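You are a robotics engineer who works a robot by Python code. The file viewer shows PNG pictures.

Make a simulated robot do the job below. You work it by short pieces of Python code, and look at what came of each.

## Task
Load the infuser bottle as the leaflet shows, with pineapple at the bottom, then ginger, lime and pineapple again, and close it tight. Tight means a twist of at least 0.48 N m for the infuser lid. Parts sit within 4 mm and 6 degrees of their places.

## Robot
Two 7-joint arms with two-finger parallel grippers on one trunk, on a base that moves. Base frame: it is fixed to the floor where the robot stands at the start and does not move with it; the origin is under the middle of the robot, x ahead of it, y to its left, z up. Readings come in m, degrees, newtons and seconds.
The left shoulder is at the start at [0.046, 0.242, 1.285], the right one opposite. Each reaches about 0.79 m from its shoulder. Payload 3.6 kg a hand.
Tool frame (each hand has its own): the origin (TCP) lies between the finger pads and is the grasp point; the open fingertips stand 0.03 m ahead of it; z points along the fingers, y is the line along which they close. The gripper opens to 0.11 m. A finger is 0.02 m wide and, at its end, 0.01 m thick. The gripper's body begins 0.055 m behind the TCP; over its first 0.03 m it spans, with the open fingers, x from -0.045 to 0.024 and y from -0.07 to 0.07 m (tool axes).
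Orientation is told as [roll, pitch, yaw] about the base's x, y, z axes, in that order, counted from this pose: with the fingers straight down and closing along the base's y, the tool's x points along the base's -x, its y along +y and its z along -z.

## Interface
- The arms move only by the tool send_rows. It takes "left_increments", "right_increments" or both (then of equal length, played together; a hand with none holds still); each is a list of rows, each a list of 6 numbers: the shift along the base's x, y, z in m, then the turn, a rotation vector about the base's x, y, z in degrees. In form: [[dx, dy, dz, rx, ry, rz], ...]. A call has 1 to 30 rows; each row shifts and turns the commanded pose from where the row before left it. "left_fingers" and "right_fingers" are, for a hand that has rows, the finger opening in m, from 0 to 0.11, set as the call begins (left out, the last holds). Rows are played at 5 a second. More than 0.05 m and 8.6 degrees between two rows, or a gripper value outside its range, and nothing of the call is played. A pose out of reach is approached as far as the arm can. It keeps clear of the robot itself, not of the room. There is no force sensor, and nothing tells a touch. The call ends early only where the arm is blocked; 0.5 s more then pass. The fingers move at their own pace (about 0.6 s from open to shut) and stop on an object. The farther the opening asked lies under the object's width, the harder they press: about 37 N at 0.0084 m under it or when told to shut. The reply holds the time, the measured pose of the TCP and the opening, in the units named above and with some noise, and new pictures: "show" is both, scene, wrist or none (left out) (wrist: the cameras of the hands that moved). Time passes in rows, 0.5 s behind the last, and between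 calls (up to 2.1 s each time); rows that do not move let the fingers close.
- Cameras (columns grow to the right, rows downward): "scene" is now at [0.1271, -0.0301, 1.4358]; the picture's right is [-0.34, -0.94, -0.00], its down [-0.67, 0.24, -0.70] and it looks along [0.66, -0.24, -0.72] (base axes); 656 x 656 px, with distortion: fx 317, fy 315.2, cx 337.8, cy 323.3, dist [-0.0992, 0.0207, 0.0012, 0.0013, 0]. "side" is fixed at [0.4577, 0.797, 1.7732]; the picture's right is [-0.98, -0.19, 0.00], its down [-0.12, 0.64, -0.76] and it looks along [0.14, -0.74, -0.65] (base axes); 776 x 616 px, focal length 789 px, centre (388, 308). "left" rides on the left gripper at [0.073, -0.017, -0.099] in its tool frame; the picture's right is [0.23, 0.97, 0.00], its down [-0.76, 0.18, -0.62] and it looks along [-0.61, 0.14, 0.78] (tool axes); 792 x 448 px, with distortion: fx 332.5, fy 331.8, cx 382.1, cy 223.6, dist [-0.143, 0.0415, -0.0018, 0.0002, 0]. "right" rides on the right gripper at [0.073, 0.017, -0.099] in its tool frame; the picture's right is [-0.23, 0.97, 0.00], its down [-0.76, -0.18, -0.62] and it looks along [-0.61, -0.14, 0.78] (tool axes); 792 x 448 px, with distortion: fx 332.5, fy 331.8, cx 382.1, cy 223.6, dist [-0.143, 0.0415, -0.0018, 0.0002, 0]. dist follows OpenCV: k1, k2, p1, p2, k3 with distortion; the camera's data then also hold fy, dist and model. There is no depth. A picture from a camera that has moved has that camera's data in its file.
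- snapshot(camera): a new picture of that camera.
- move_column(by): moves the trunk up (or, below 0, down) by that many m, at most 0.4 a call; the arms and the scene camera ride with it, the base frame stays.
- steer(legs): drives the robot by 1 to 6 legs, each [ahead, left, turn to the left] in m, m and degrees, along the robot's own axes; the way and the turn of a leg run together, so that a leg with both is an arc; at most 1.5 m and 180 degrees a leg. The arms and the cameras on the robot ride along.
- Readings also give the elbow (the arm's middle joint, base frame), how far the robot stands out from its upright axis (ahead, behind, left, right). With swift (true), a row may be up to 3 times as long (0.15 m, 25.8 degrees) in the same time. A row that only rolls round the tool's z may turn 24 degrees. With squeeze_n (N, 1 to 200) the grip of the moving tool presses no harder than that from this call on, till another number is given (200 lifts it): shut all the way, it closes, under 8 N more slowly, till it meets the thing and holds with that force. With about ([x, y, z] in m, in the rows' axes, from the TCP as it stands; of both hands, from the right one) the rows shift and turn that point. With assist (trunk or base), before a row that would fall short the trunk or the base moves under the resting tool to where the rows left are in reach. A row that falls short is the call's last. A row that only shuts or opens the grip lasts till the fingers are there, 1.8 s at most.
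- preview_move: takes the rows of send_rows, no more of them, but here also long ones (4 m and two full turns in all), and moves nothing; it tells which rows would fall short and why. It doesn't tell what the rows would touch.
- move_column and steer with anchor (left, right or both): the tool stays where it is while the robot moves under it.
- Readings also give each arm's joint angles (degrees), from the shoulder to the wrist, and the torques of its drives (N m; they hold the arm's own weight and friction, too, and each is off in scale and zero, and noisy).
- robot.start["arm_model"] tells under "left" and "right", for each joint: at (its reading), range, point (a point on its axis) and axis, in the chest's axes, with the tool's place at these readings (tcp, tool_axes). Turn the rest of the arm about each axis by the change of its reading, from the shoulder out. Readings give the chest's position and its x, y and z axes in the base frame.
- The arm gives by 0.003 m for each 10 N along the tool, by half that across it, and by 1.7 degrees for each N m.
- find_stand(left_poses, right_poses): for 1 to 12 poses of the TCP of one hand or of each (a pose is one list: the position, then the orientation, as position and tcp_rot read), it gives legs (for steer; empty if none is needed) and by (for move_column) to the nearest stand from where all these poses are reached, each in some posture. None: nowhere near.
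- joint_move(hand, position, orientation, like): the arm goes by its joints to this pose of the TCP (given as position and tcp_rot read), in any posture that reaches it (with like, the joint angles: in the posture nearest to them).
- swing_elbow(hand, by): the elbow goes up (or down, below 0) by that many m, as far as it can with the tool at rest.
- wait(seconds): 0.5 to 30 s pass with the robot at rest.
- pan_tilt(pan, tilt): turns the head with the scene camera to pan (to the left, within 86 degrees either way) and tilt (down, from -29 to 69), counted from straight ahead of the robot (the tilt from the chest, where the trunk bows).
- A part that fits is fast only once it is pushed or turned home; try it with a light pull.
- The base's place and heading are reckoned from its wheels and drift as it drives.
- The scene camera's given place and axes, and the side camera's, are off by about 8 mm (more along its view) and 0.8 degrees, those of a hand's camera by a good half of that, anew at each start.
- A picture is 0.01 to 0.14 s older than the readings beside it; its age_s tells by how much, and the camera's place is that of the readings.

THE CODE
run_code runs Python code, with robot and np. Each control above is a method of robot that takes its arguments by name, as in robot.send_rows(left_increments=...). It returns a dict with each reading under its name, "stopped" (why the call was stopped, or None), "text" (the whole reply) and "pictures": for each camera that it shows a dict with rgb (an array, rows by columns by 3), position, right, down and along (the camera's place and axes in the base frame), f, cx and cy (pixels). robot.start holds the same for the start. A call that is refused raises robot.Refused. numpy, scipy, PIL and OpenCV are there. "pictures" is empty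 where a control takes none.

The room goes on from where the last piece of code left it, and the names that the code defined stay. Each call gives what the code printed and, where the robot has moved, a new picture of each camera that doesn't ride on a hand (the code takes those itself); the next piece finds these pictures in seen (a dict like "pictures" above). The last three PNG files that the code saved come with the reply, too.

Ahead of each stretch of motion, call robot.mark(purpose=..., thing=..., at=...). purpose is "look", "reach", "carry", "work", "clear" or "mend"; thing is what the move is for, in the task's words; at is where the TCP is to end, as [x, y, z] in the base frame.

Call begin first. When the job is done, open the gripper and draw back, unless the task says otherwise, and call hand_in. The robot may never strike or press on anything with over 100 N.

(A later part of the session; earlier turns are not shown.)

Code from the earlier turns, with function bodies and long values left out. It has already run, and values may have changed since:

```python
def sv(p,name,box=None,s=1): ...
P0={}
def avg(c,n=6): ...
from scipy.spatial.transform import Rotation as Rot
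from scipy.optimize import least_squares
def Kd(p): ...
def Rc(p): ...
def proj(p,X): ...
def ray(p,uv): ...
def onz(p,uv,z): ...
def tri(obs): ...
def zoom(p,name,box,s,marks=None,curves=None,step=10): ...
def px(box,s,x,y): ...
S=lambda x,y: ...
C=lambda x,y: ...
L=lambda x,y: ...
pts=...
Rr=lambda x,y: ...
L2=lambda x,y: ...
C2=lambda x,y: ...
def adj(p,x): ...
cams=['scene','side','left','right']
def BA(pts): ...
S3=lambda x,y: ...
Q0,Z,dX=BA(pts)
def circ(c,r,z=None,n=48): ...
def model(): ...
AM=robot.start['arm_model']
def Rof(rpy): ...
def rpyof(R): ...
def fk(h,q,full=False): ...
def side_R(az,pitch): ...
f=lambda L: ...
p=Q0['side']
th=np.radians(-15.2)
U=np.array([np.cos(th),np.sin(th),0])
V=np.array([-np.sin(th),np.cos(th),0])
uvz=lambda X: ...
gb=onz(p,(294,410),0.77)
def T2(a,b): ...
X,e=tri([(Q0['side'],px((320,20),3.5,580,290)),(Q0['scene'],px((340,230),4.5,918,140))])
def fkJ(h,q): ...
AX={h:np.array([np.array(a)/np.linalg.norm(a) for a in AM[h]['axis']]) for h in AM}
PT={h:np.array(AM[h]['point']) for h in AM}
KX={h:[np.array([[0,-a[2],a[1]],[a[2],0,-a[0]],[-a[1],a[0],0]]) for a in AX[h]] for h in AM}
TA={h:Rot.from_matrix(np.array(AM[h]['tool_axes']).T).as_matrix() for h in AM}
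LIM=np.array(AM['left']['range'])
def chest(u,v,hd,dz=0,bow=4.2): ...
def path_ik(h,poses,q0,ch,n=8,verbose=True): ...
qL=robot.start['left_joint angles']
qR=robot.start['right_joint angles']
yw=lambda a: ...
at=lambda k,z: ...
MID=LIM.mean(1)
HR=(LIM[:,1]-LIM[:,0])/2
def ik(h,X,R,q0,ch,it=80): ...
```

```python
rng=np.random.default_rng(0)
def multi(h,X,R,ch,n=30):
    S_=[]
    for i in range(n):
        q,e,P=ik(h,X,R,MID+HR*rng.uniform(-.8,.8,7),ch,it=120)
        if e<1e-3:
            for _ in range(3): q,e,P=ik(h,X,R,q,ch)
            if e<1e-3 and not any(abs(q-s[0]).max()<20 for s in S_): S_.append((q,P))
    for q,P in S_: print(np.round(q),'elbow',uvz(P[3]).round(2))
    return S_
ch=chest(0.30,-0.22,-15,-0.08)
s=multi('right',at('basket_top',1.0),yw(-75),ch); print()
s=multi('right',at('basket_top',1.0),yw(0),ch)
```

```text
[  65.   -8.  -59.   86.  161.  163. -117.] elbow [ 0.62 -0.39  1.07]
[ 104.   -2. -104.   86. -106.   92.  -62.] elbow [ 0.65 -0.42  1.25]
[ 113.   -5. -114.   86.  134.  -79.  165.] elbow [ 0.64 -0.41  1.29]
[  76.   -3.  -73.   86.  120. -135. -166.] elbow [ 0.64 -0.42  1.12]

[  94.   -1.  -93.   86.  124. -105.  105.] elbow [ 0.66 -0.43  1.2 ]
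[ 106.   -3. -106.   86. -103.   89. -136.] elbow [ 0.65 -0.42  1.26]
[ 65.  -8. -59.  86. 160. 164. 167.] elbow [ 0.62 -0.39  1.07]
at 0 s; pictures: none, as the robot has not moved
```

```python
qR1=[104,-2,-104,86,-106,92,-62]
def job(st,hold=(-65,25,.86)):
    ch=chest(*st); print(st)
    path_ik('right',[('bask',at('basket_top',.92),yw(-75)),('baskup',at('basket_top',1.11),yw(-75)),('bot',at('bottle_top',1.12),yw(-75)),('bot',at('bottle_top',.97),yw(-75)),('p2',at('pine2',.8),yw(-75)),('p1',at('pine1',.8),yw(-75)),('lid',at('spout',.79),yw(-15)),('bot',at('bottle_top',.96),yw(-15)),('bot',at('bottle_top',.96),yw(-180)),('bot',at('bottle_top',.96),yw(-320))],qR1,ch)
    az,pi,z=hold
    path_ik('left',[('pre',at('bottle_top',z)-0.1*side_R(az,pi)[:,2],side_R(az,pi)),('hold',at('bottle_top',z),side_R(az,pi))],qL,ch)
    path_ik('left',[('cap',at('cap',.79),yw(0)),('up',at('bottle_top',1.02),yw(-30))],qL,ch)
job((0.30,-0.22,-15,-0.06)); job((0.31,-0.21,-15,0.0)); job((0.30,-0.18,-25,-0.05))
```

```text
(0.3, -0.22, -15, -0.06)
bask       [  91.   -4. -108.   82. -115.   85.  -59.] e=0.0000 max 0.0000 elbow [ 0.66 -0.41  1.2 ] d=0.493
baskup     [ 114.   -2. -100.   84.  -99.   99.  -68.] e=0.0000 max 0.0000 elbow [ 0.64 -0.42  1.33] d=0.484
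bot        [ 113.   12. -105.   70. -102.  105.  -97.] e=0.0000 max 0.0000 elbow [ 0.64 -0.5   1.32] d=0.524
bot        [  96.   12. -106.   71. -110.   90.  -88.] e=0.0000 max 0.0000 elbow [ 0.66 -0.5   1.23] d=0.521
p2         [  76.   31. -119.  116. -146.   77.  -44.] e=0.0000 max 0.0000 elbow [ 0.61 -0.6   1.12] d=0.366
p1         [  76.   -6. -117.   90. -132.   78.  -38.] e=0.0000 max 0.0000 elbow [ 0.63 -0.4   1.12] d=0.467
lid        [  72.   54. -114.  116. -144.   71. -125.] e=0.0000 max 0.0000 elbow [ 0.53 -0.7   1.14] d=0.368
bot        [  97.   11. -110.   71. -106.   86. -147.] e=0.0000 max 0.0000 elbow [ 0.66 -0.49  1.23] d=0.523
bot        [  94.   12. -106.   71. -111.   90.   17.] e=0.0000 max 0.0000 elbow [ 0.66 -0.5   1.22] d=0.522
bot        [  89.   13.  -96.   71. -122.   98.  154.] e=0.0000 max 0.0000 elbow [ 0.66 -0.5   1.19] d=0.522
pre        [  5.  -9. -10. 106.  55. -70. 152.] e=0.0000 max 0.0000 elbow [ 0.38 -0.03  0.92] d=0.407
hold       [ 18. -11. -17.  80.  50. -51. 145.] e=0.0000 max 0.0000 elbow [ 0.44 -0.05  0.94] d=0.496
cap        [ 30.  78. -60.  75. 104. -64.  27.] e=0.0000 max 0.0000 elbow [0.4  0.32 1.15] d=0.513
up         [  88.   -7.  -81.   52.  117. -115.   81.] e=0.0000 max 0.0000 elbow [ 0.65 -0.04  1.2 ] d=0.565
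(0.31, -0.21, -15, 0.0)
bask       [  84.   -3. -111.   80. -120.   81.  -56.] e=0.0000 max 0.0000 elbow [ 0.66 -0.41  1.22] d=0.497
baskup     [ 108.    0. -102.   90. -104.   93.  -61.] e=0.0000 max 0.0000 elbow [ 0.66 -0.42  1.35] d=0.465
bot        [ 107.   15. -105.   77. -105.   98.  -90.] e=0.0000 max 0.0000 elbow [ 0.66 -0.5   1.35] d=0.505
bot        [  89.   13. -107.   72. -113.   85.  -85.] e=0.0000 max 0.0000 elbow [ 0.67 -0.49  1.25] d=0.520
p2         [  67.   30. -119.  109. -151.   73.  -45.] e=0.0000 max 0.0000 elbow [ 0.6  -0.59  1.14] d=0.398
p1         [  67.   -5. -120.   83. -137.   74.  -39.] e=0.0000 max 0.0000 elbow [ 0.63 -0.4   1.13] d=0.488
lid        [  63.   51. -114.  107. -147.   63. -124.] e=0.0000 max 0.0000 elbow [ 0.54 -0.68  1.16] d=0.404
bot        [  91.   12. -112.   71. -109.   80. -144.] e=0.0000 max 0.0000 elbow [ 0.67 -0.49  1.26] d=0.522
bot        [  88.   13. -107.   71. -114.   84.   20.] e=0.0000 max 0.0000 elbow [ 0.66 -0.49  1.24] d=0.522
bot        [  81.   14.  -95.   71. -128.   94.  156.] e=0.0000 max 0.0000 elbow [ 0.66 -0.5   1.21] d=0.522
pre        [  3.  -6. -14.  97.  56. -57. 142.] e=0.0000 max 0.0000 elbow [ 0.38 -0.    0.98] d=0.441
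hold       [ 19.  -8. -23.  68.  56. -36. 135.] e=0.0000 max 0.0000 elbow [ 0.46 -0.02  0.99] d=0.529
cap        [ 24.  70. -57.  67.  99. -59.  23.] e=0.0000 max 0.0000 elbow [0.41 0.32 1.17] d=0.533
up         [  80.   -9.  -81.   51.  108. -110.   79.] e=0.0000 max 0.0000 elbow [ 0.65 -0.04  1.22] d=0.567
(0.3, -0.18, -25, -0.05)
bask       [  89.   -9. -108.   77. -116.   86.  -68.] e=0.0000 max 0.0000 elbow [ 0.61 -0.4   1.2 ] d=0.506
baskup     [ 113.   -7. -100.   81.  -99.   98.  -75.] e=0.0000 max 0.0000 elbow [ 0.6  -0.41  1.33] d=0.494
bot        [ 110.    1. -104.   59. -102.  105. -108.] e=0.0000 max 0.0000 elbow [ 0.61 -0.46  1.32] d=0.551
bot        [  94.    1. -106.   59. -109.   91. -100.] e=0.0000 max 0.0000 elbow [ 0.62 -0.46  1.22] d=0.551
p2         [  76.   27. -118.  110. -142.   75.  -57.] e=0.0000 max 0.0000 elbow [ 0.55 -0.59  1.13] d=0.393
p1         [  74.   -8. -118.   87. -133.   78.  -47.] e=0.0000 max 0.0000 elbow [ 0.59 -0.41  1.12] d=0.474
lid        [  77.   45. -119.  106. -134.   65. -136.] e=0.0000 max 0.0000 elbow [ 0.49 -0.66  1.15] d=0.410
bot        [  95.    0. -110.   58. -104.   87. -159.] e=0.0000 max 0.0000 elbow [ 0.62 -0.45  1.23] d=0.552
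bot        [  92.    1. -105.   58. -111.   91.    5.] e=0.0000 max 0.0000 elbow [ 0.62 -0.46  1.22] d=0.552
bot        [  89.    2. -100.   58. -117.   94.  144.] e=0.0000 max 0.0000 elbow [ 0.61 -0.46  1.21] d=0.552
pre        [ -0. -11.  -5. 110.  49. -66. 152.] e=0.0000 max 0.0000 elbow [ 0.38 -0.01  0.93] d=0.391
hold       [ 13. -13. -10.  85.  44. -49. 146.] e=0.0000 max 0.0000 elbow [ 0.45 -0.03  0.94] d=0.482
cap        [ 18.  90. -69.  87. 106. -41.  29.] e=0.0000 max 0.0000 elbow [0.46 0.36 1.21] d=0.477
up         [  88.    3.  -83.   61.  118. -113.   90.] e=0.0000 max 0.0000 elbow [ 0.69 -0.02  1.2 ] d=0.547
at 0 s; pictures: none, as the robot has not moved
```

```python
robot.mark(purpose='reach',thing='infuser basket',at=[0.642,-0.321,0.92])
r=robot.steer(legs=[[0.273,-0.250,-16.0]])
print(r['text']); ST=r
P1={c:avg(c) for c in cams}
sv(P1['left'],'l.png',None,1.6); sv(P1['right'],'r.png',None,1.6)
```

```text
clock: 4.1
left_position: [0.5636, -0.412, 1.0778]
left_tcp_rot: [-0.1, 0.0, -16.3]
left_opening: 0.11
left_joint angles: [100.8, 8.6, -99.6, 107.4, 122.6, -95.7, 126.8]
left_joint torques: [12.63, 1.87, 4.6, -1.15, -0.07, 0.11, 0.15]
left_elbow: [0.653, -0.1407, 1.3173]
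right_position: [0.3917, -0.7393, 1.1666]
right_tcp_rot: [0.0, 0.0, -16.3]
right_opening: 0.1099
right_joint angles: [20.9, 122.2, -17.5, 136.0, -90.0, 82.6, -171.7]
right_joint torques: [3.32, 10.2, 5.02, -1.72, -0.08, -0.13, 0.0]
right_elbow: [0.1215, -0.7889, 1.4478]
trunk travel left (down, up): [-0.4, 0.363]
robot x, y, heading: [0.2412, -0.2885, -16.3]
stands out: [0.426, 0.306, 0.32, 0.588]
chest position: [0.263, -0.2985, 1.2871]
chest axes: [[0.9572, -0.2801, -0.0731], [0.2808, 0.9598, -0.0001], [0.0702, -0.0205, 0.9973]]
head pan, tilt: [-19.9, 45.8]
at 4 s; pictures: scene, side, l.png, r.png
```

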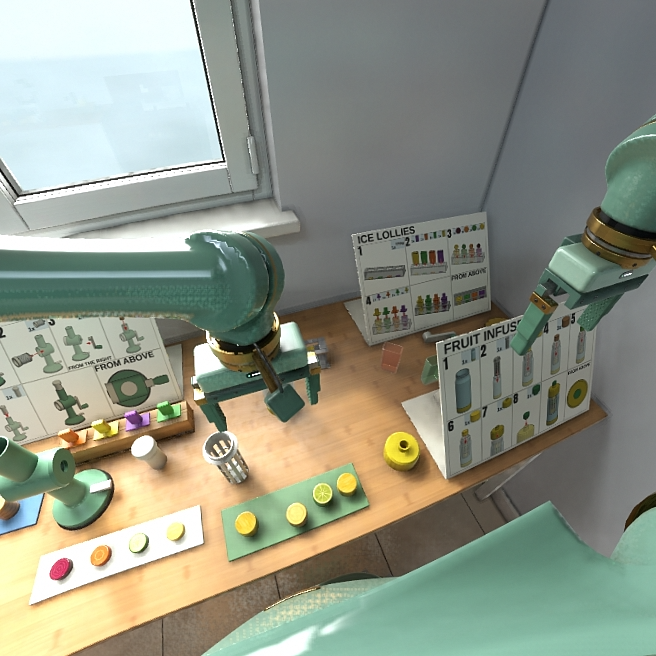

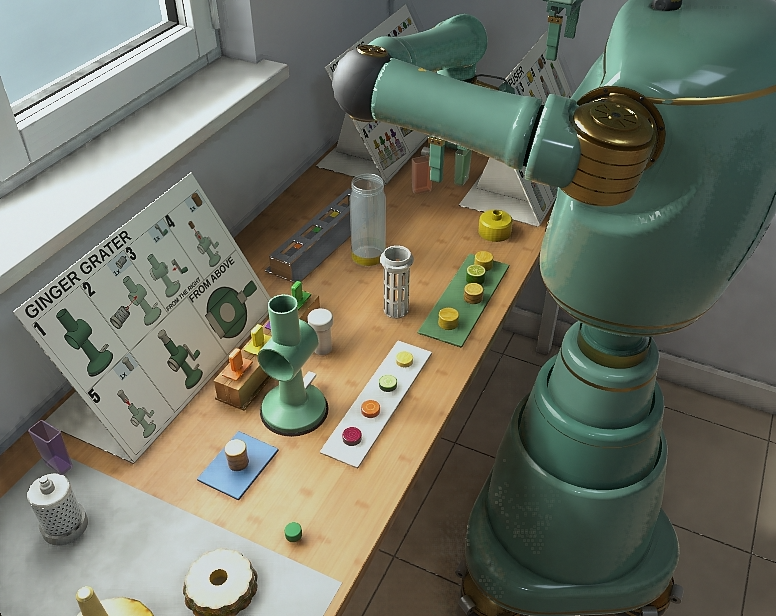

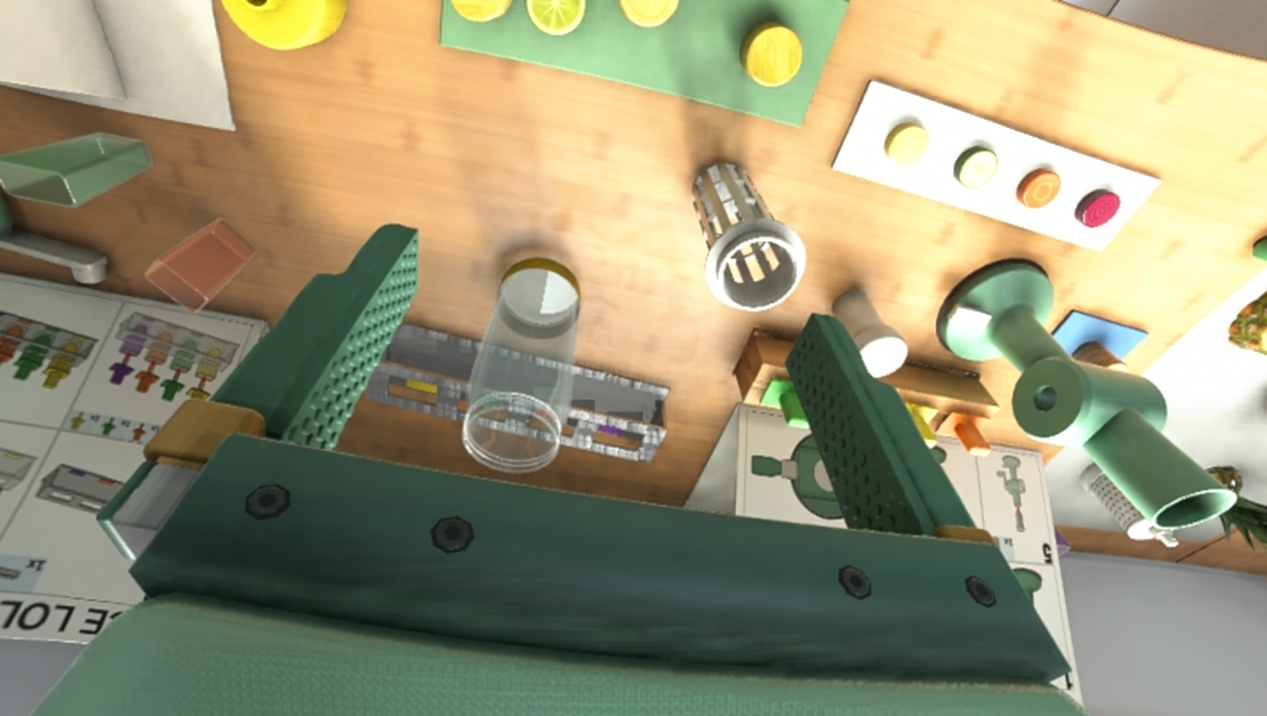

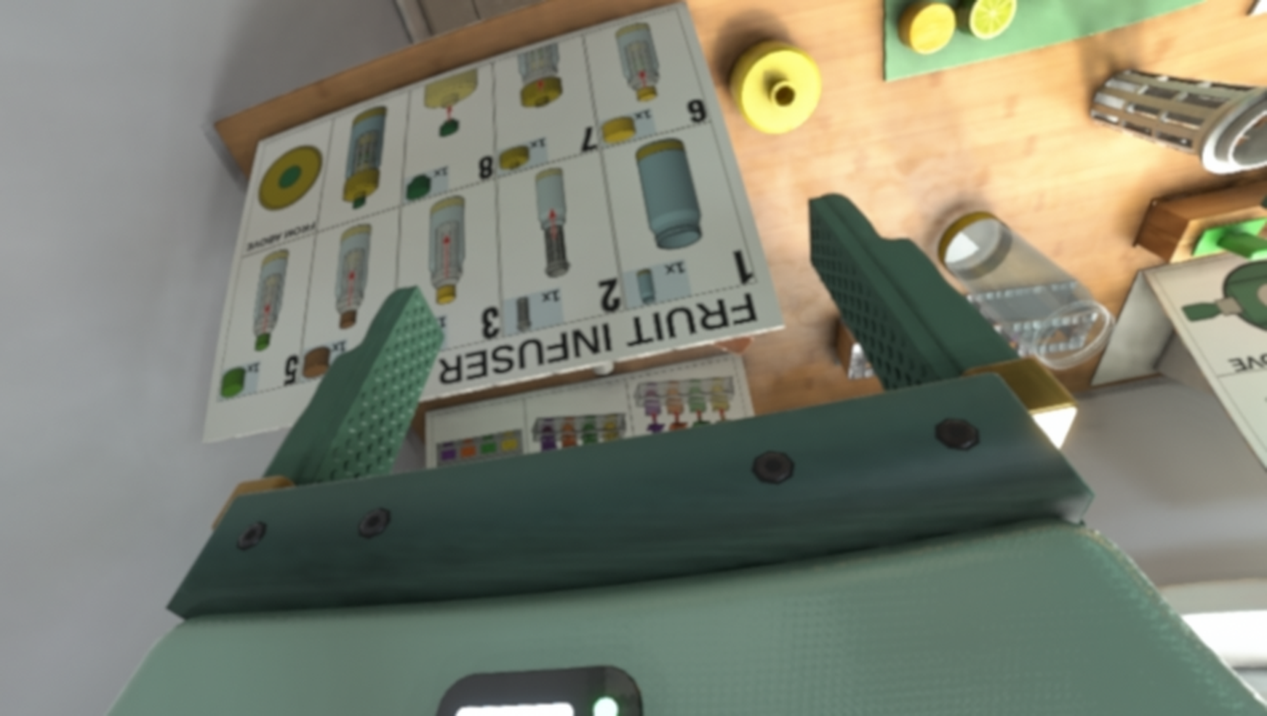

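```python
zoom(P1['left'],'a.png',(260,0,560,310),5)
zoom(P1['scene'],'b.png',(190,390,460,570),6)
zoom(P1['right'],'c.png',(440,0,792,250),4)
```

```text
at 4 s; pictures: a.png, b.png, c.png
```

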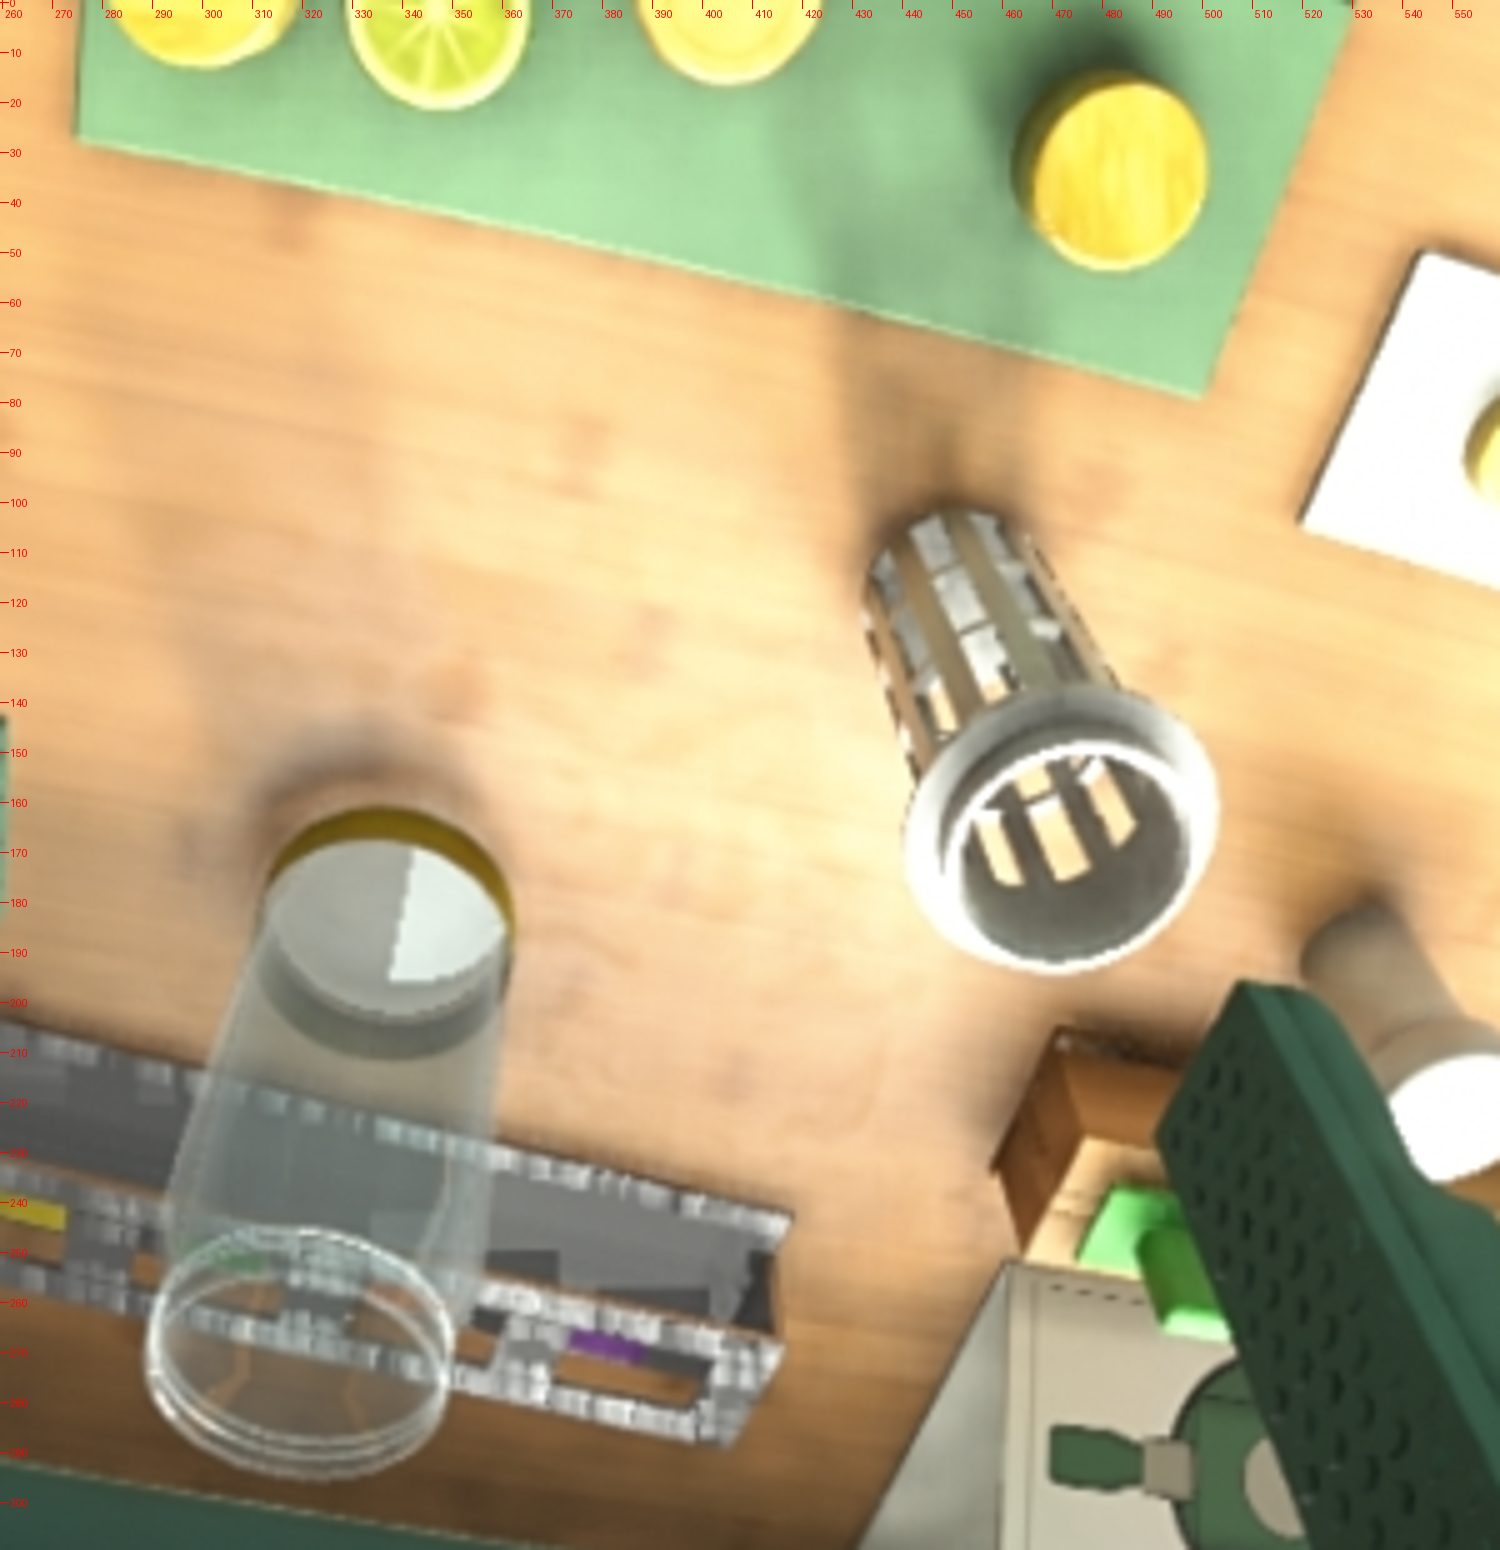

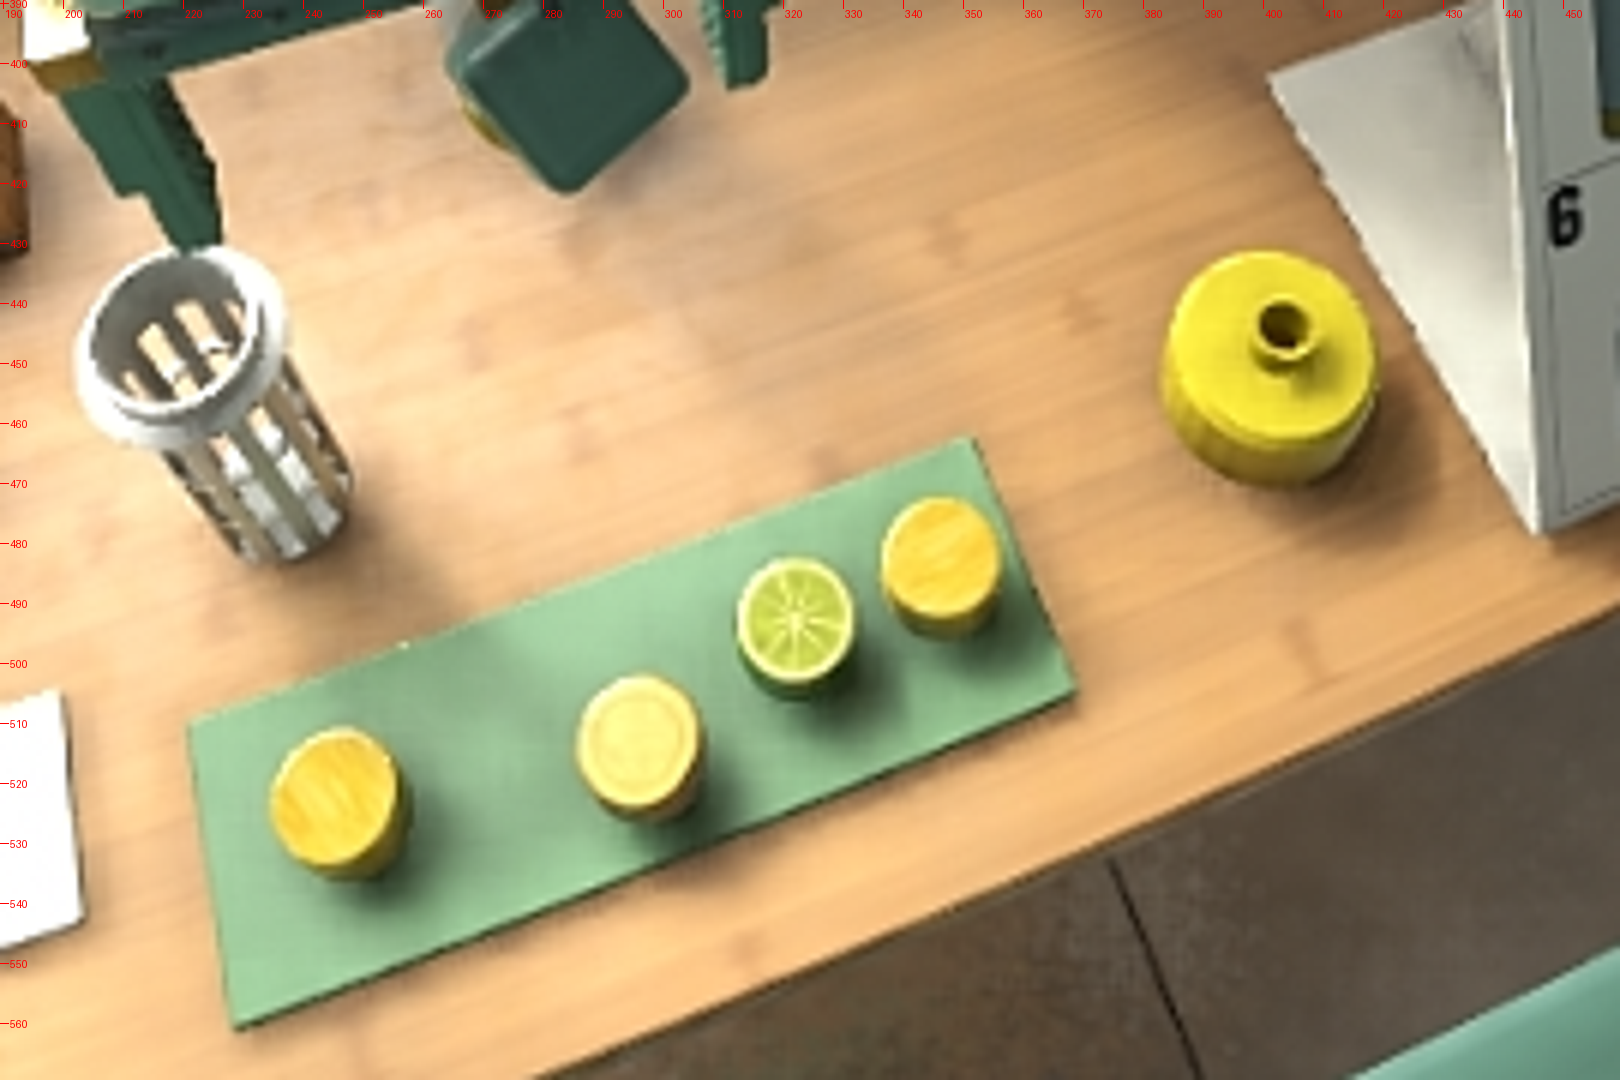

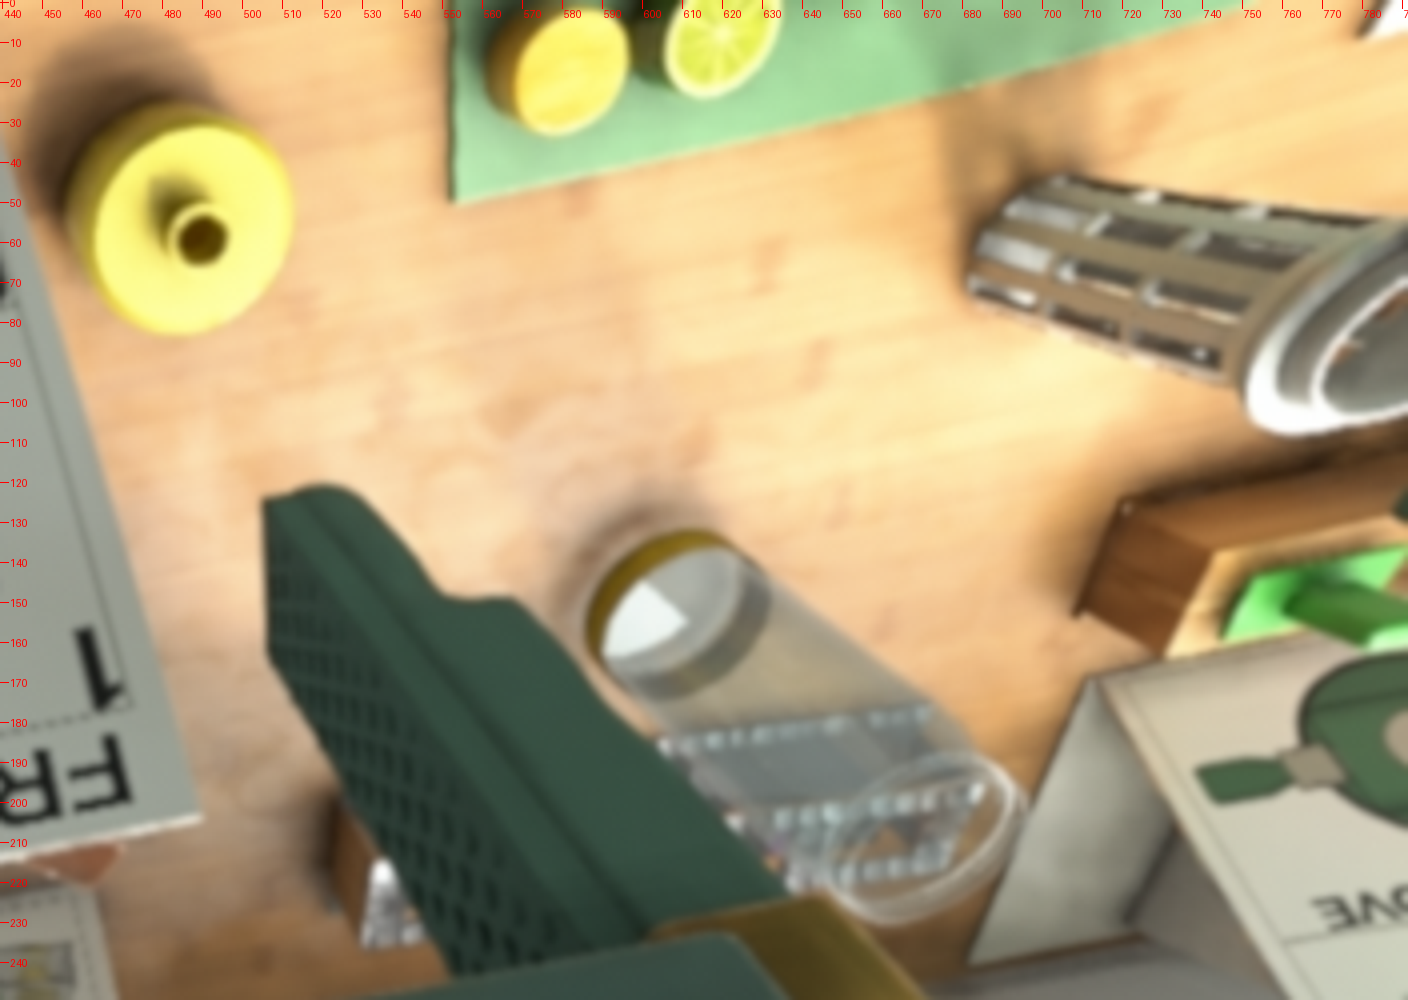

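```python
def tool(r,h): return np.array(r[h+'_position']),Rof(r[h+'_tcp_rot'])
def tips(r,h,z=0.03):
    X,R=tool(r,h); w=r[h+'_opening']/2
    return np.array([X+R@np.array([sx*.01,sy*(w+d),z]) for sy in (-1,1) for sx in (1,-1) for d in (0,.01)])
zoom(P1['left'],'a.png',(190,120,600,300),4,marks=proj(P1['left'],tips(ST,'left')))
zoom(P1['right'],'b.png',(190,100,600,280),4,marks=proj(P1['right'],tips(ST,'right')))
zoom(P1['left'],'c.png',(500,30,792,260),5)
for h in ['left','right']:
    X,R=tool(ST,h); p=P1[h]; print(R.T@(p['position']-X),Rc(p)@R)
    X,R=tool(robot.start,h); p=P0[h]; print(R.T@(p['position']-X),Rc(p)@R)
for i in range(4):
    r=robot.snapshot(camera='left'); print(r['text'][:200], r['pictures']['left']['position'],r['pictures']['left']['along'])
```

```text
[ 0.0729 -0.0172 -0.0962] [[ 0.2274  0.9738 -0.0024]
 [-0.7612  0.1763 -0.6241]
 [-0.6074  0.1437  0.7813]]
[ 0.0735 -0.0163 -0.0964] [[ 0.23    0.9732 -0.0008]
 [-0.7613  0.1793 -0.6231]
 [-0.6063  0.1439  0.7822]]
[ 0.0733  0.0161 -0.0986] [[-0.2269  0.9739  0.0004]
 [-0.7618 -0.1771 -0.623 ]
 [-0.6067 -0.1416  0.7821]]
[ 0.0736  0.0175 -0.0983] [[-0.2292  0.9734  0.0001]
 [-0.7615 -0.1793 -0.6228]
 [-0.6062 -0.1429  0.7824]]
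taken [ 0.4888 -0.4079  1.174 ] [ 0.6229 -0.0339 -0.7815]
taken [ 0.4888 -0.4079  1.174 ] [ 0.6229 -0.0339 -0.7815]
taken [ 0.4888 -0.4079  1.174 ] [ 0.6229 -0.0339 -0.7815]
taken [ 0.4888 -0.4079  1.174 ] [ 0.6229 -0.0339 -0.7815]
at 4 s; pictures: a.png, b.png, c.png
```

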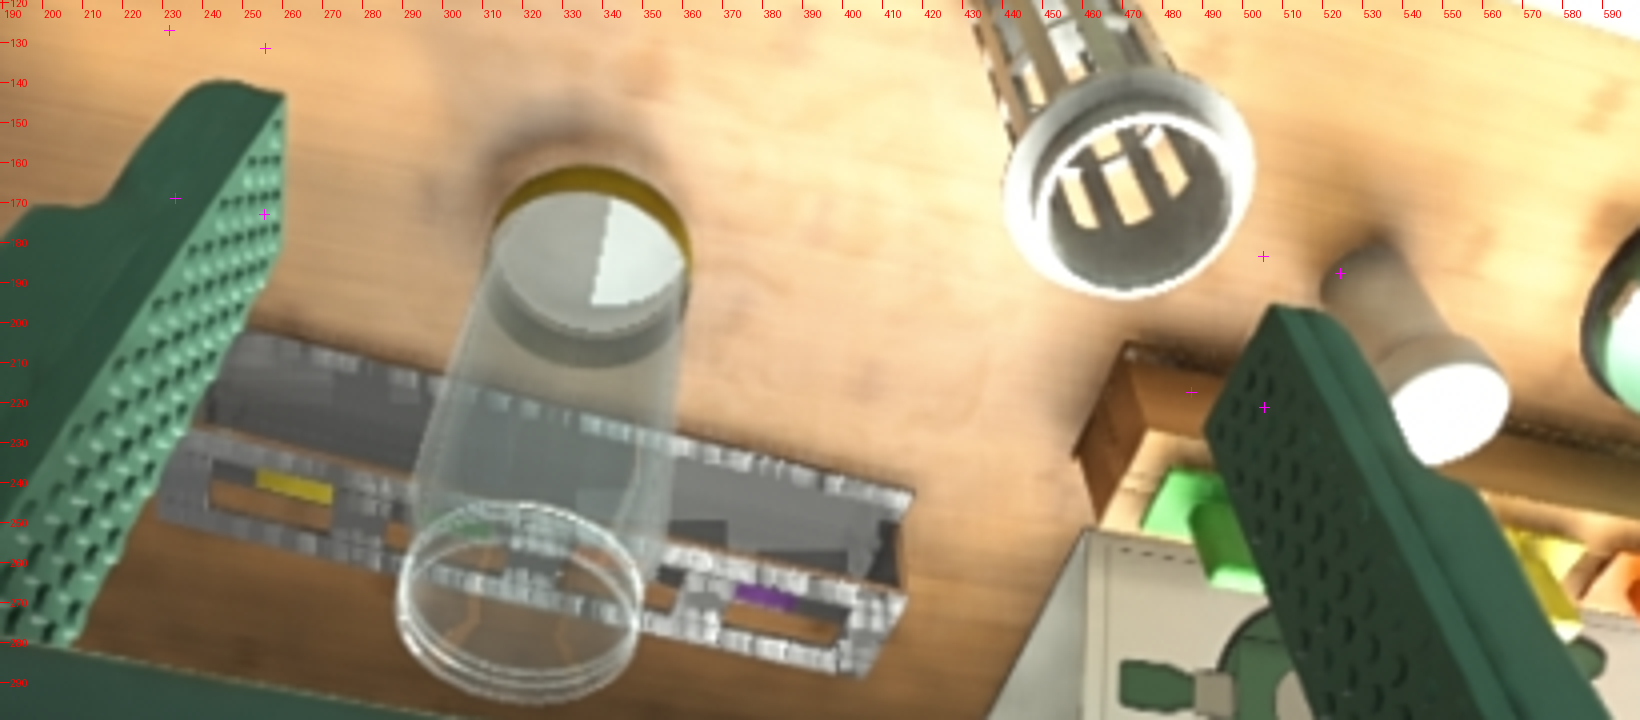

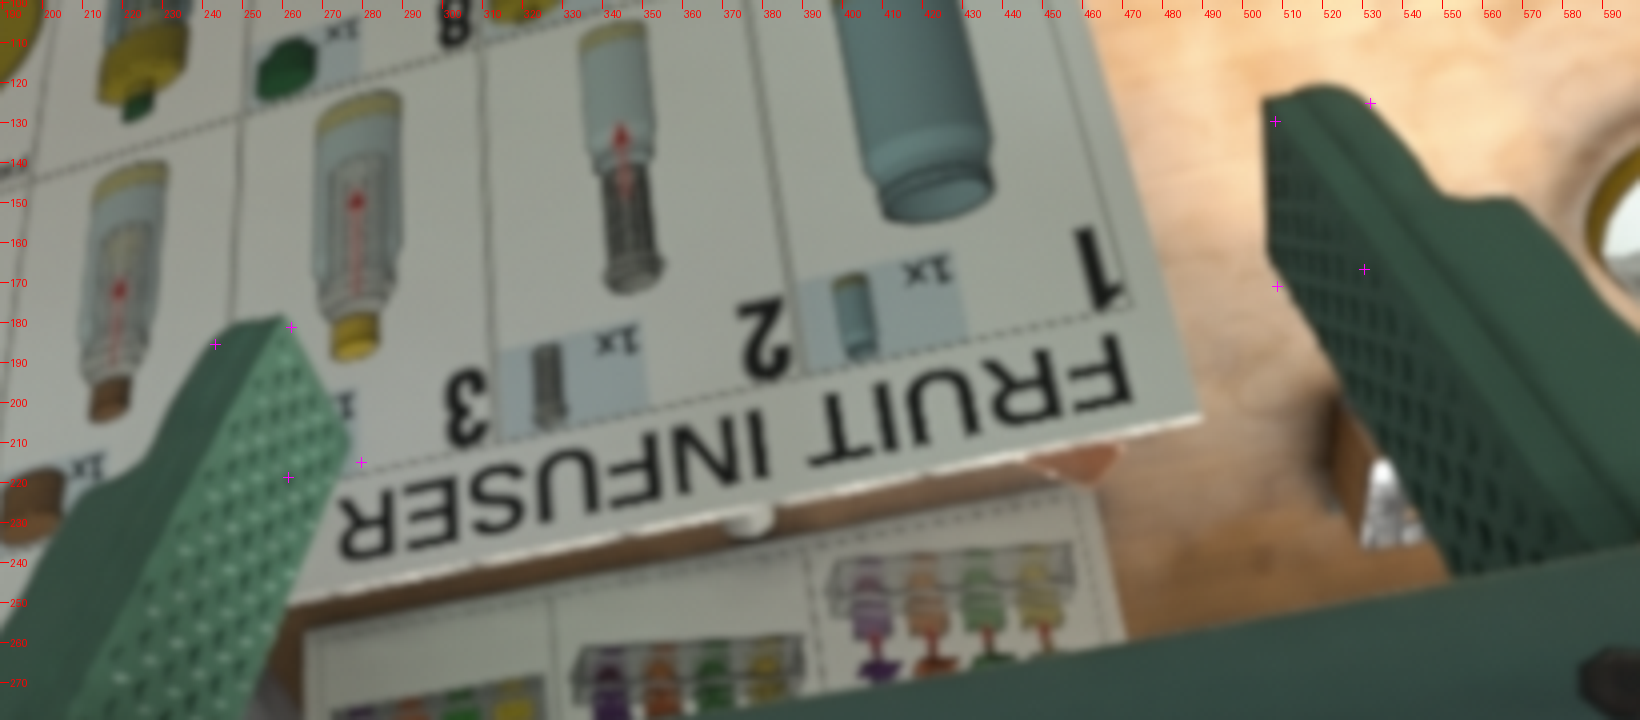

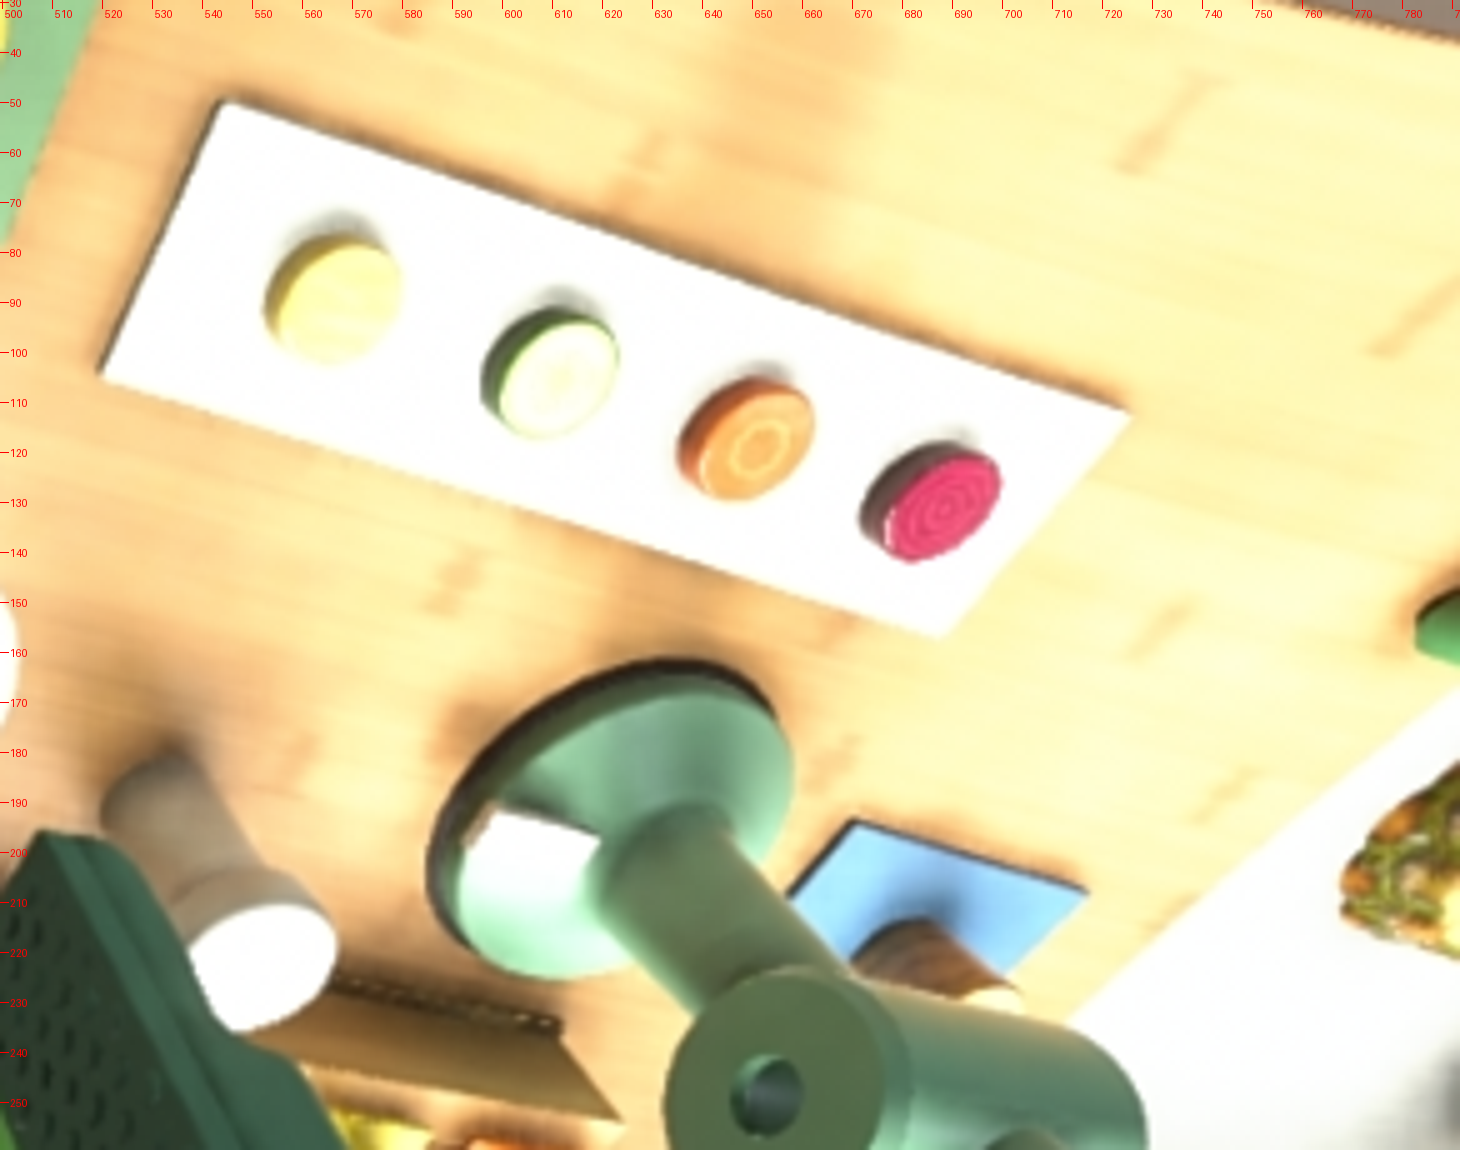

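```python
VIEWS=[]
for c in cams: VIEWS.append(dict(cam=c,pic=P0[c],stand=0,obs={k:o[c] for k,o in pts.items() if c in o}))
la=lambda x,y:px((260,0),5,x,y); lc=lambda x,y:px((500,30),5,x,y); sb=lambda x,y:px((190,390),6,x,y); rc=lambda x,y:px((440,0),4,x,y)
VIEWS.append(dict(cam='left',pic=P1['left'],stand=1,obs=dict(pine1=la(1120,176),lime=la(437,14),bd_fl=la(1203,400),bd_fr=la(78,143),wb_fr=lc(100,378),wb_nr=lc(223,100),wb_nl=lc(1133,413),carrot=lc(757,444),blue_nl=lc(1089,892),basket_top=la(1075,856),bottle_top=la(295,1379),leafcorner=px((0,0),1.6,235,130))))
VIEWS.append(dict(cam='scene',pic=P1['scene'],stand=1,obs=dict(pine1=sb(335,797),ginger=sb(639,741),lime=sb(796,620),pine2=sb(941,556),spout=sb(1283,327),bd_fl=sb(187,724),bd_nl=sb(234,1026),bd_nr=sb(1077,687),bd_fr=sb(971,434),wb_fr=sb(60,688),wb_nr=sb(84,917),leafcorner=sb(1267,74),basket_top=sb(171,332),leaf_bl=sb(1536,535))))
VIEWS.append(dict(cam='right',pic=P1['right'],stand=1,obs=dict(spout=rc(202,240),pine2=rc(571,72),lime=rc(722,33),bd_fr=rc(455,205),leaf_tl=rc(202,820))))
VIEWS[1]['obs'].update(leaf_bl=px((320,20),3.5,767,718),leaf_tl=px((320,20),3.5,580,290))
CT={'left':(np.array([.0732,-.0168,-.0963]),None),'right':(np.array([.0735,.0168,-.0985]),None)}
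CTobs={'left':[],'right':[]}
def addCT(r,h,p):
    X,R=tool(r,h); CTobs[h].append((R.T@(p['position']-X),Rc(p)@R))
    CT[h]=(np.mean([a for a,b in CTobs[h]],0),Rot.from_matrix([b for a,b in CTobs[h]]).mean().as_matrix())
for h in ['left','right']: addCT(ST,h,P1[h]); addCT(robot.start,h,P0[h])
def toolcam(h):
    p=dict(P0[h]); p['position']=CT[h][0]; p['right'],p['down'],p['along']=CT[h][1]; return p
def toolfrom(p,h):
    R=Rc(p).T@CT[h][1]; return p['position']-R@CT[h][0],R
TIP={'left':[((1,-1),px((190,120),4,285,94)),((-1,-1),px((190,120),4,283,258)),((1,1),px((190,120),4,1272,304)),((-1,1),px((190,120),4,1205,430))],
'right':[((1,-1),px((190,100),4,284,314)),((-1,-1),px((190,100),4,350,441)),((1,1),px((190,100),4,1262,99)),((-1,1),px((190,100),4,1267,257))]}
def corr(p,x):
    q=dict(p); M=Rc(p); q['position']=p['position']+M.T@x[:3]
    q['right'],q['down'],q['along']=Rot.from_rotvec(x[3:6]).as_matrix().T@M; return q
def planar(p,o):
    q=dict(p); R=Rot.from_euler('z',o[2]).as_matrix(); q['position']=R@p['position']+np.array([o[0],o[1],0])
    for k in ['right','down','along']: q[k]=R@p[k]
    return q
XB=np.zeros(30); W={k:v.copy() for k,v in Z.items()}
def cal(p,c,stand=1,x=None):
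    x=XB if x is None else x; i=cams.index(c); q=corr(p,x[6*i:6*i+6])
    return planar(q,x[24:27]) if (stand==0 or c=='side') else q
EXTRA=[]
def BA2(verbose=True):
    global XB,W
    cnt={}
    for v in VIEWS:
        for k in v['obs']: cnt[k]=cnt.get(k,0)+1
    names=[k for k in cnt if cnt[k]>1]; idx={k:i for i,k in enumerate(names)}
    X0=np.array([W[k] if k in W else tri([(cal(v['pic'],v['cam'],v['stand']),v['obs'][k]) for v in VIEWS if k in v['obs']])[0] for k in names])
    def res(x):
        r=[]; X=x[30:].reshape(-1,3)
        for v in VIEWS:
            ks=[k for k in v['obs'] if k in idx]
            if ks: r+=list(((proj(cal(v['pic'],v['cam'],v['stand'],x),X[[idx[k] for k in ks]])-np.array([v['obs'][k] for k in ks]))/v.get('sig',0.4)).ravel())
        for h in TIP:
            q=cal(toolcam(h),h,1,x)
            r+=list(((proj(q,[[s[0]*(.01+x[27]),s[1]*(.055+x[28]),.03+x[29]] for s,uv in TIP[h]])-np.array([uv for s,uv in TIP[h]]))/0.8).ravel())
        r+=list(x[27:30]/np.array([.0005,.0005,.001]))
        for i,c in enumerate(cams):
            s=(0.006,0.6) if i<2 else (0.003,0.35)
            r+=list(x[6*i:6*i+3]/s[0])+list(x[6*i+3:6*i+6]/np.radians(s[1]))
        r+=list(x[24:27]/np.array([.01,.01,.015]))
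        for g in [['bd_nl','bd_fl','bd_nr','bd_fr'],['pine1','pine2','lime','ginger'],['wb_nl','wb_nr','wb_fr']]:
            zz=X[[idx[k] for k in g],2]; r+=list((zz-zz.mean())/0.0004)
        for fn in EXTRA: r+=list(fn(x,X,idx))
        return np.array(r)
    s=least_squares(res,np.r_[XB,X0.ravel()],loss='soft_l1',x_scale=0.01)
    XB=s.x[:30]; W.update(dict(zip(names,s.x[30:].reshape(-1,3))))
    sd=np.sqrt(np.diag(np.linalg.inv(s.jac.T@s.jac)))[30:].reshape(-1,3)
    for i,c in enumerate(cams): print(c,XB[6*i:6*i+3],np.degrees(XB[6*i+3:6*i+6]))
    print('odo',XB[24:26],np.degrees(XB[26]),'tip',XB[27:30],'cost',s.cost,len(s.fun))
    if verbose:
        for k in names: print(k,W[k],'sd',(sd[idx[k]]*1000).round(1),[(v['cam'][:2],*np.round(proj(cal(v['pic'],v['cam'],v['stand']),W[k])[0]-v['obs'][k],1).tolist()) for v in VIEWS if k in v['obs']])
        for h in TIP: print(h,(proj(cal(toolcam(h),h),[[s[0]*(.01+XB[27]),s[1]*(.055+XB[28]),.03+XB[29]] for s,uv in TIP[h]])-np.array([uv for s,uv in TIP[h]])).round(1).tolist())
BA2()
```

```text
scene [0.0104 0.0065 0.0113] [-0.0386  0.3385 -0.1569]
side [ 0.0036  0.0052 -0.0034] [-0.5843  0.371  -0.2399]
left [-0.0018 -0.0032 -0.001 ] [ 0.4444 -0.1208 -0.2809]
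right [ 0.0017  0.0023 -0.0001] [-0.1972 -0.4138  0.3579]
odo [ 0.0034 -0.0049] -0.13567101397927558 tip [-0.0004  0.     -0.0002] cost 29.45422041313538 225
pine1 [ 0.5389 -0.3068  0.7899] sd [1.2 0.7 2. ] [('sc', 0.1, 0.2), ('si', 0.1, 0.1), ('le', -0.1, -0.2), ('ri', -0.1, 0.1), ('le', 0.3, 0.2), ('sc', 0.0, -0.2)]
ginger [ 0.5004 -0.3889  0.79  ] sd [1.1 0.7 2. ] [('sc', 0.1, 0.0), ('si', -0.0, 0.0), ('le', 0.0, 0.0), ('ri', -0.0, -0.2), ('sc', -0.0, -0.1)]
lime [ 0.502  -0.4473  0.79  ] sd [1.1 0.5 2. ] [('sc', -0.0, -0.1), ('si', 0.1, -0.0), ('le', 0.4, -0.0), ('ri', 0.0, 0.0), ('le', -0.1, -0.6), ('sc', -0.0, -0.4), ('ri', -0.0, 0.3)]
pine2 [ 0.4904 -0.495   0.7898] sd [1.1 0.6 2. ] [('sc', 0.1, -0.0), ('si', 0.1, -0.0), ('ri', -0.1, 0.2), ('sc', -0.0, 0.1), ('ri', 0.1, 0.1)]
basket_top [ 0.6425 -0.3312  0.8974] sd [1.4 0.7 2.1] [('sc', 0.3, -0.1), ('si', 0.3, 0.6), ('le', 0.1, 0.3), ('sc', 0.1, -0.0)]
bottle_top [ 0.7295 -0.4879  0.9425] sd [1.7 0.7 2. ] [('sc', -0.1, -0.3), ('si', -0.1, -0.2), ('le', 0.0, -0.2)]
spout [ 0.4771 -0.6274  0.8105] sd [1.2 0.7 2. ] [('sc', 0.5, 0.1), ('si', -0.2, 0.2), ('ri', 0.2, 0.1), ('sc', 0.1, -0.2), ('ri', 0.0, -0.1)]
bd_nl [ 0.5076 -0.2523  0.7643] sd [1.3 0.9 2.1] [('sc', -0.3, 0.4), ('si', -0.1, 0.1), ('le', -0.7, 0.3), ('ri', 0.1, -0.2), ('sc', 0.1, 0.0)]
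bd_fl [ 0.5926 -0.2748  0.7643] sd [1.4 0.8 2.1] [('sc', -0.4, -0.3), ('si', -0.1, -0.1), ('ri', -0.3, -0.2), ('le', 0.1, -0.2), ('sc', -0.1, -0.3)]
bd_nr [ 0.438  -0.5102  0.7643] sd [1.2 0.8 2.1] [('sc', 0.1, 0.4), ('si', -0.3, -0.1), ('ri', -0.0, 0.1), ('sc', 0.0, 0.2)]
leafcorner [ 0.5649 -0.7141  0.7613] sd [1.6 1.9 2.9] [('sc', -0.1, 0.1), ('si', 0.1, 0.0), ('le', -0.1, 0.3), ('sc', 0.0, 0.7)]
cap [0.7031 0.1864 0.7787] sd [2.  2.2 2.4] [('sc', -0.2, 0.0), ('si', 0.1, 0.1), ('le', -0.2, -0.1), ('ri', 0.0, 0.4)]
wb_nr [ 0.5589 -0.2265  0.7638] sd [1.3 0.9 2.1] [('sc', 0.1, 0.1), ('si', 0.1, -0.1), ('ri', 0.2, 0.2), ('le', 0.1, 0.1), ('sc', 0.2, 0.2)]
wb_fr [ 0.6251 -0.2451  0.764 ] sd [1.4 0.9 2.1] [('sc', -0.1, -0.2), ('si', -0.6, -0.0), ('ri', -0.2, -0.4), ('le', 0.2, -0.1), ('sc', 0.2, -0.0)]
blue_nl [0.8028 0.1406 0.7628] sd [2.1 2.3 2.2] [('sc', -0.3, 0.4), ('si', -0.1, -0.2), ('le', -0.0, -0.0), ('le', -0.0, -0.1)]
wb_nl [0.6373 0.0498 0.7639] sd [1.7 1.8 2. ] [('si', 0.1, 0.1), ('le', 0.0, 0.5), ('le', -0.1, -0.2)]
carrot [ 0.6395 -0.0663  0.7761] sd [1.6 1.4 2.1] [('si', 0.0, -0.0), ('le', -0.0, -0.2), ('le', 0.0, 0.1)]
leaf_bl [ 0.3821 -0.663   0.766 ] sd [1.3 2.  3. ] [('si', 0.3, 0.1), ('sc', -0.1, -0.2)]
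leaf_tl [ 0.527  -0.7044  1.0228] sd [1.3 0.5 1.8] [('si', -0.2, -0.2), ('ri', -0.0, -0.1)]
bd_fr [ 0.5231 -0.5328  0.7644] sd [1.3 0.6 2.1] [('le', -0.1, 0.1), ('sc', -0.4, 0.0), ('ri', -0.1, -0.2)]
left [[0.3, 0.3], [-0.2, -1.8], [0.2, -0.0], [-0.5, 0.2]]
right [[-0.3, -0.0], [0.4, 0.6], [0.1, -0.3], [-0.0, -0.0]]
at 4 s; pictures: none, as the robot has not moved
```

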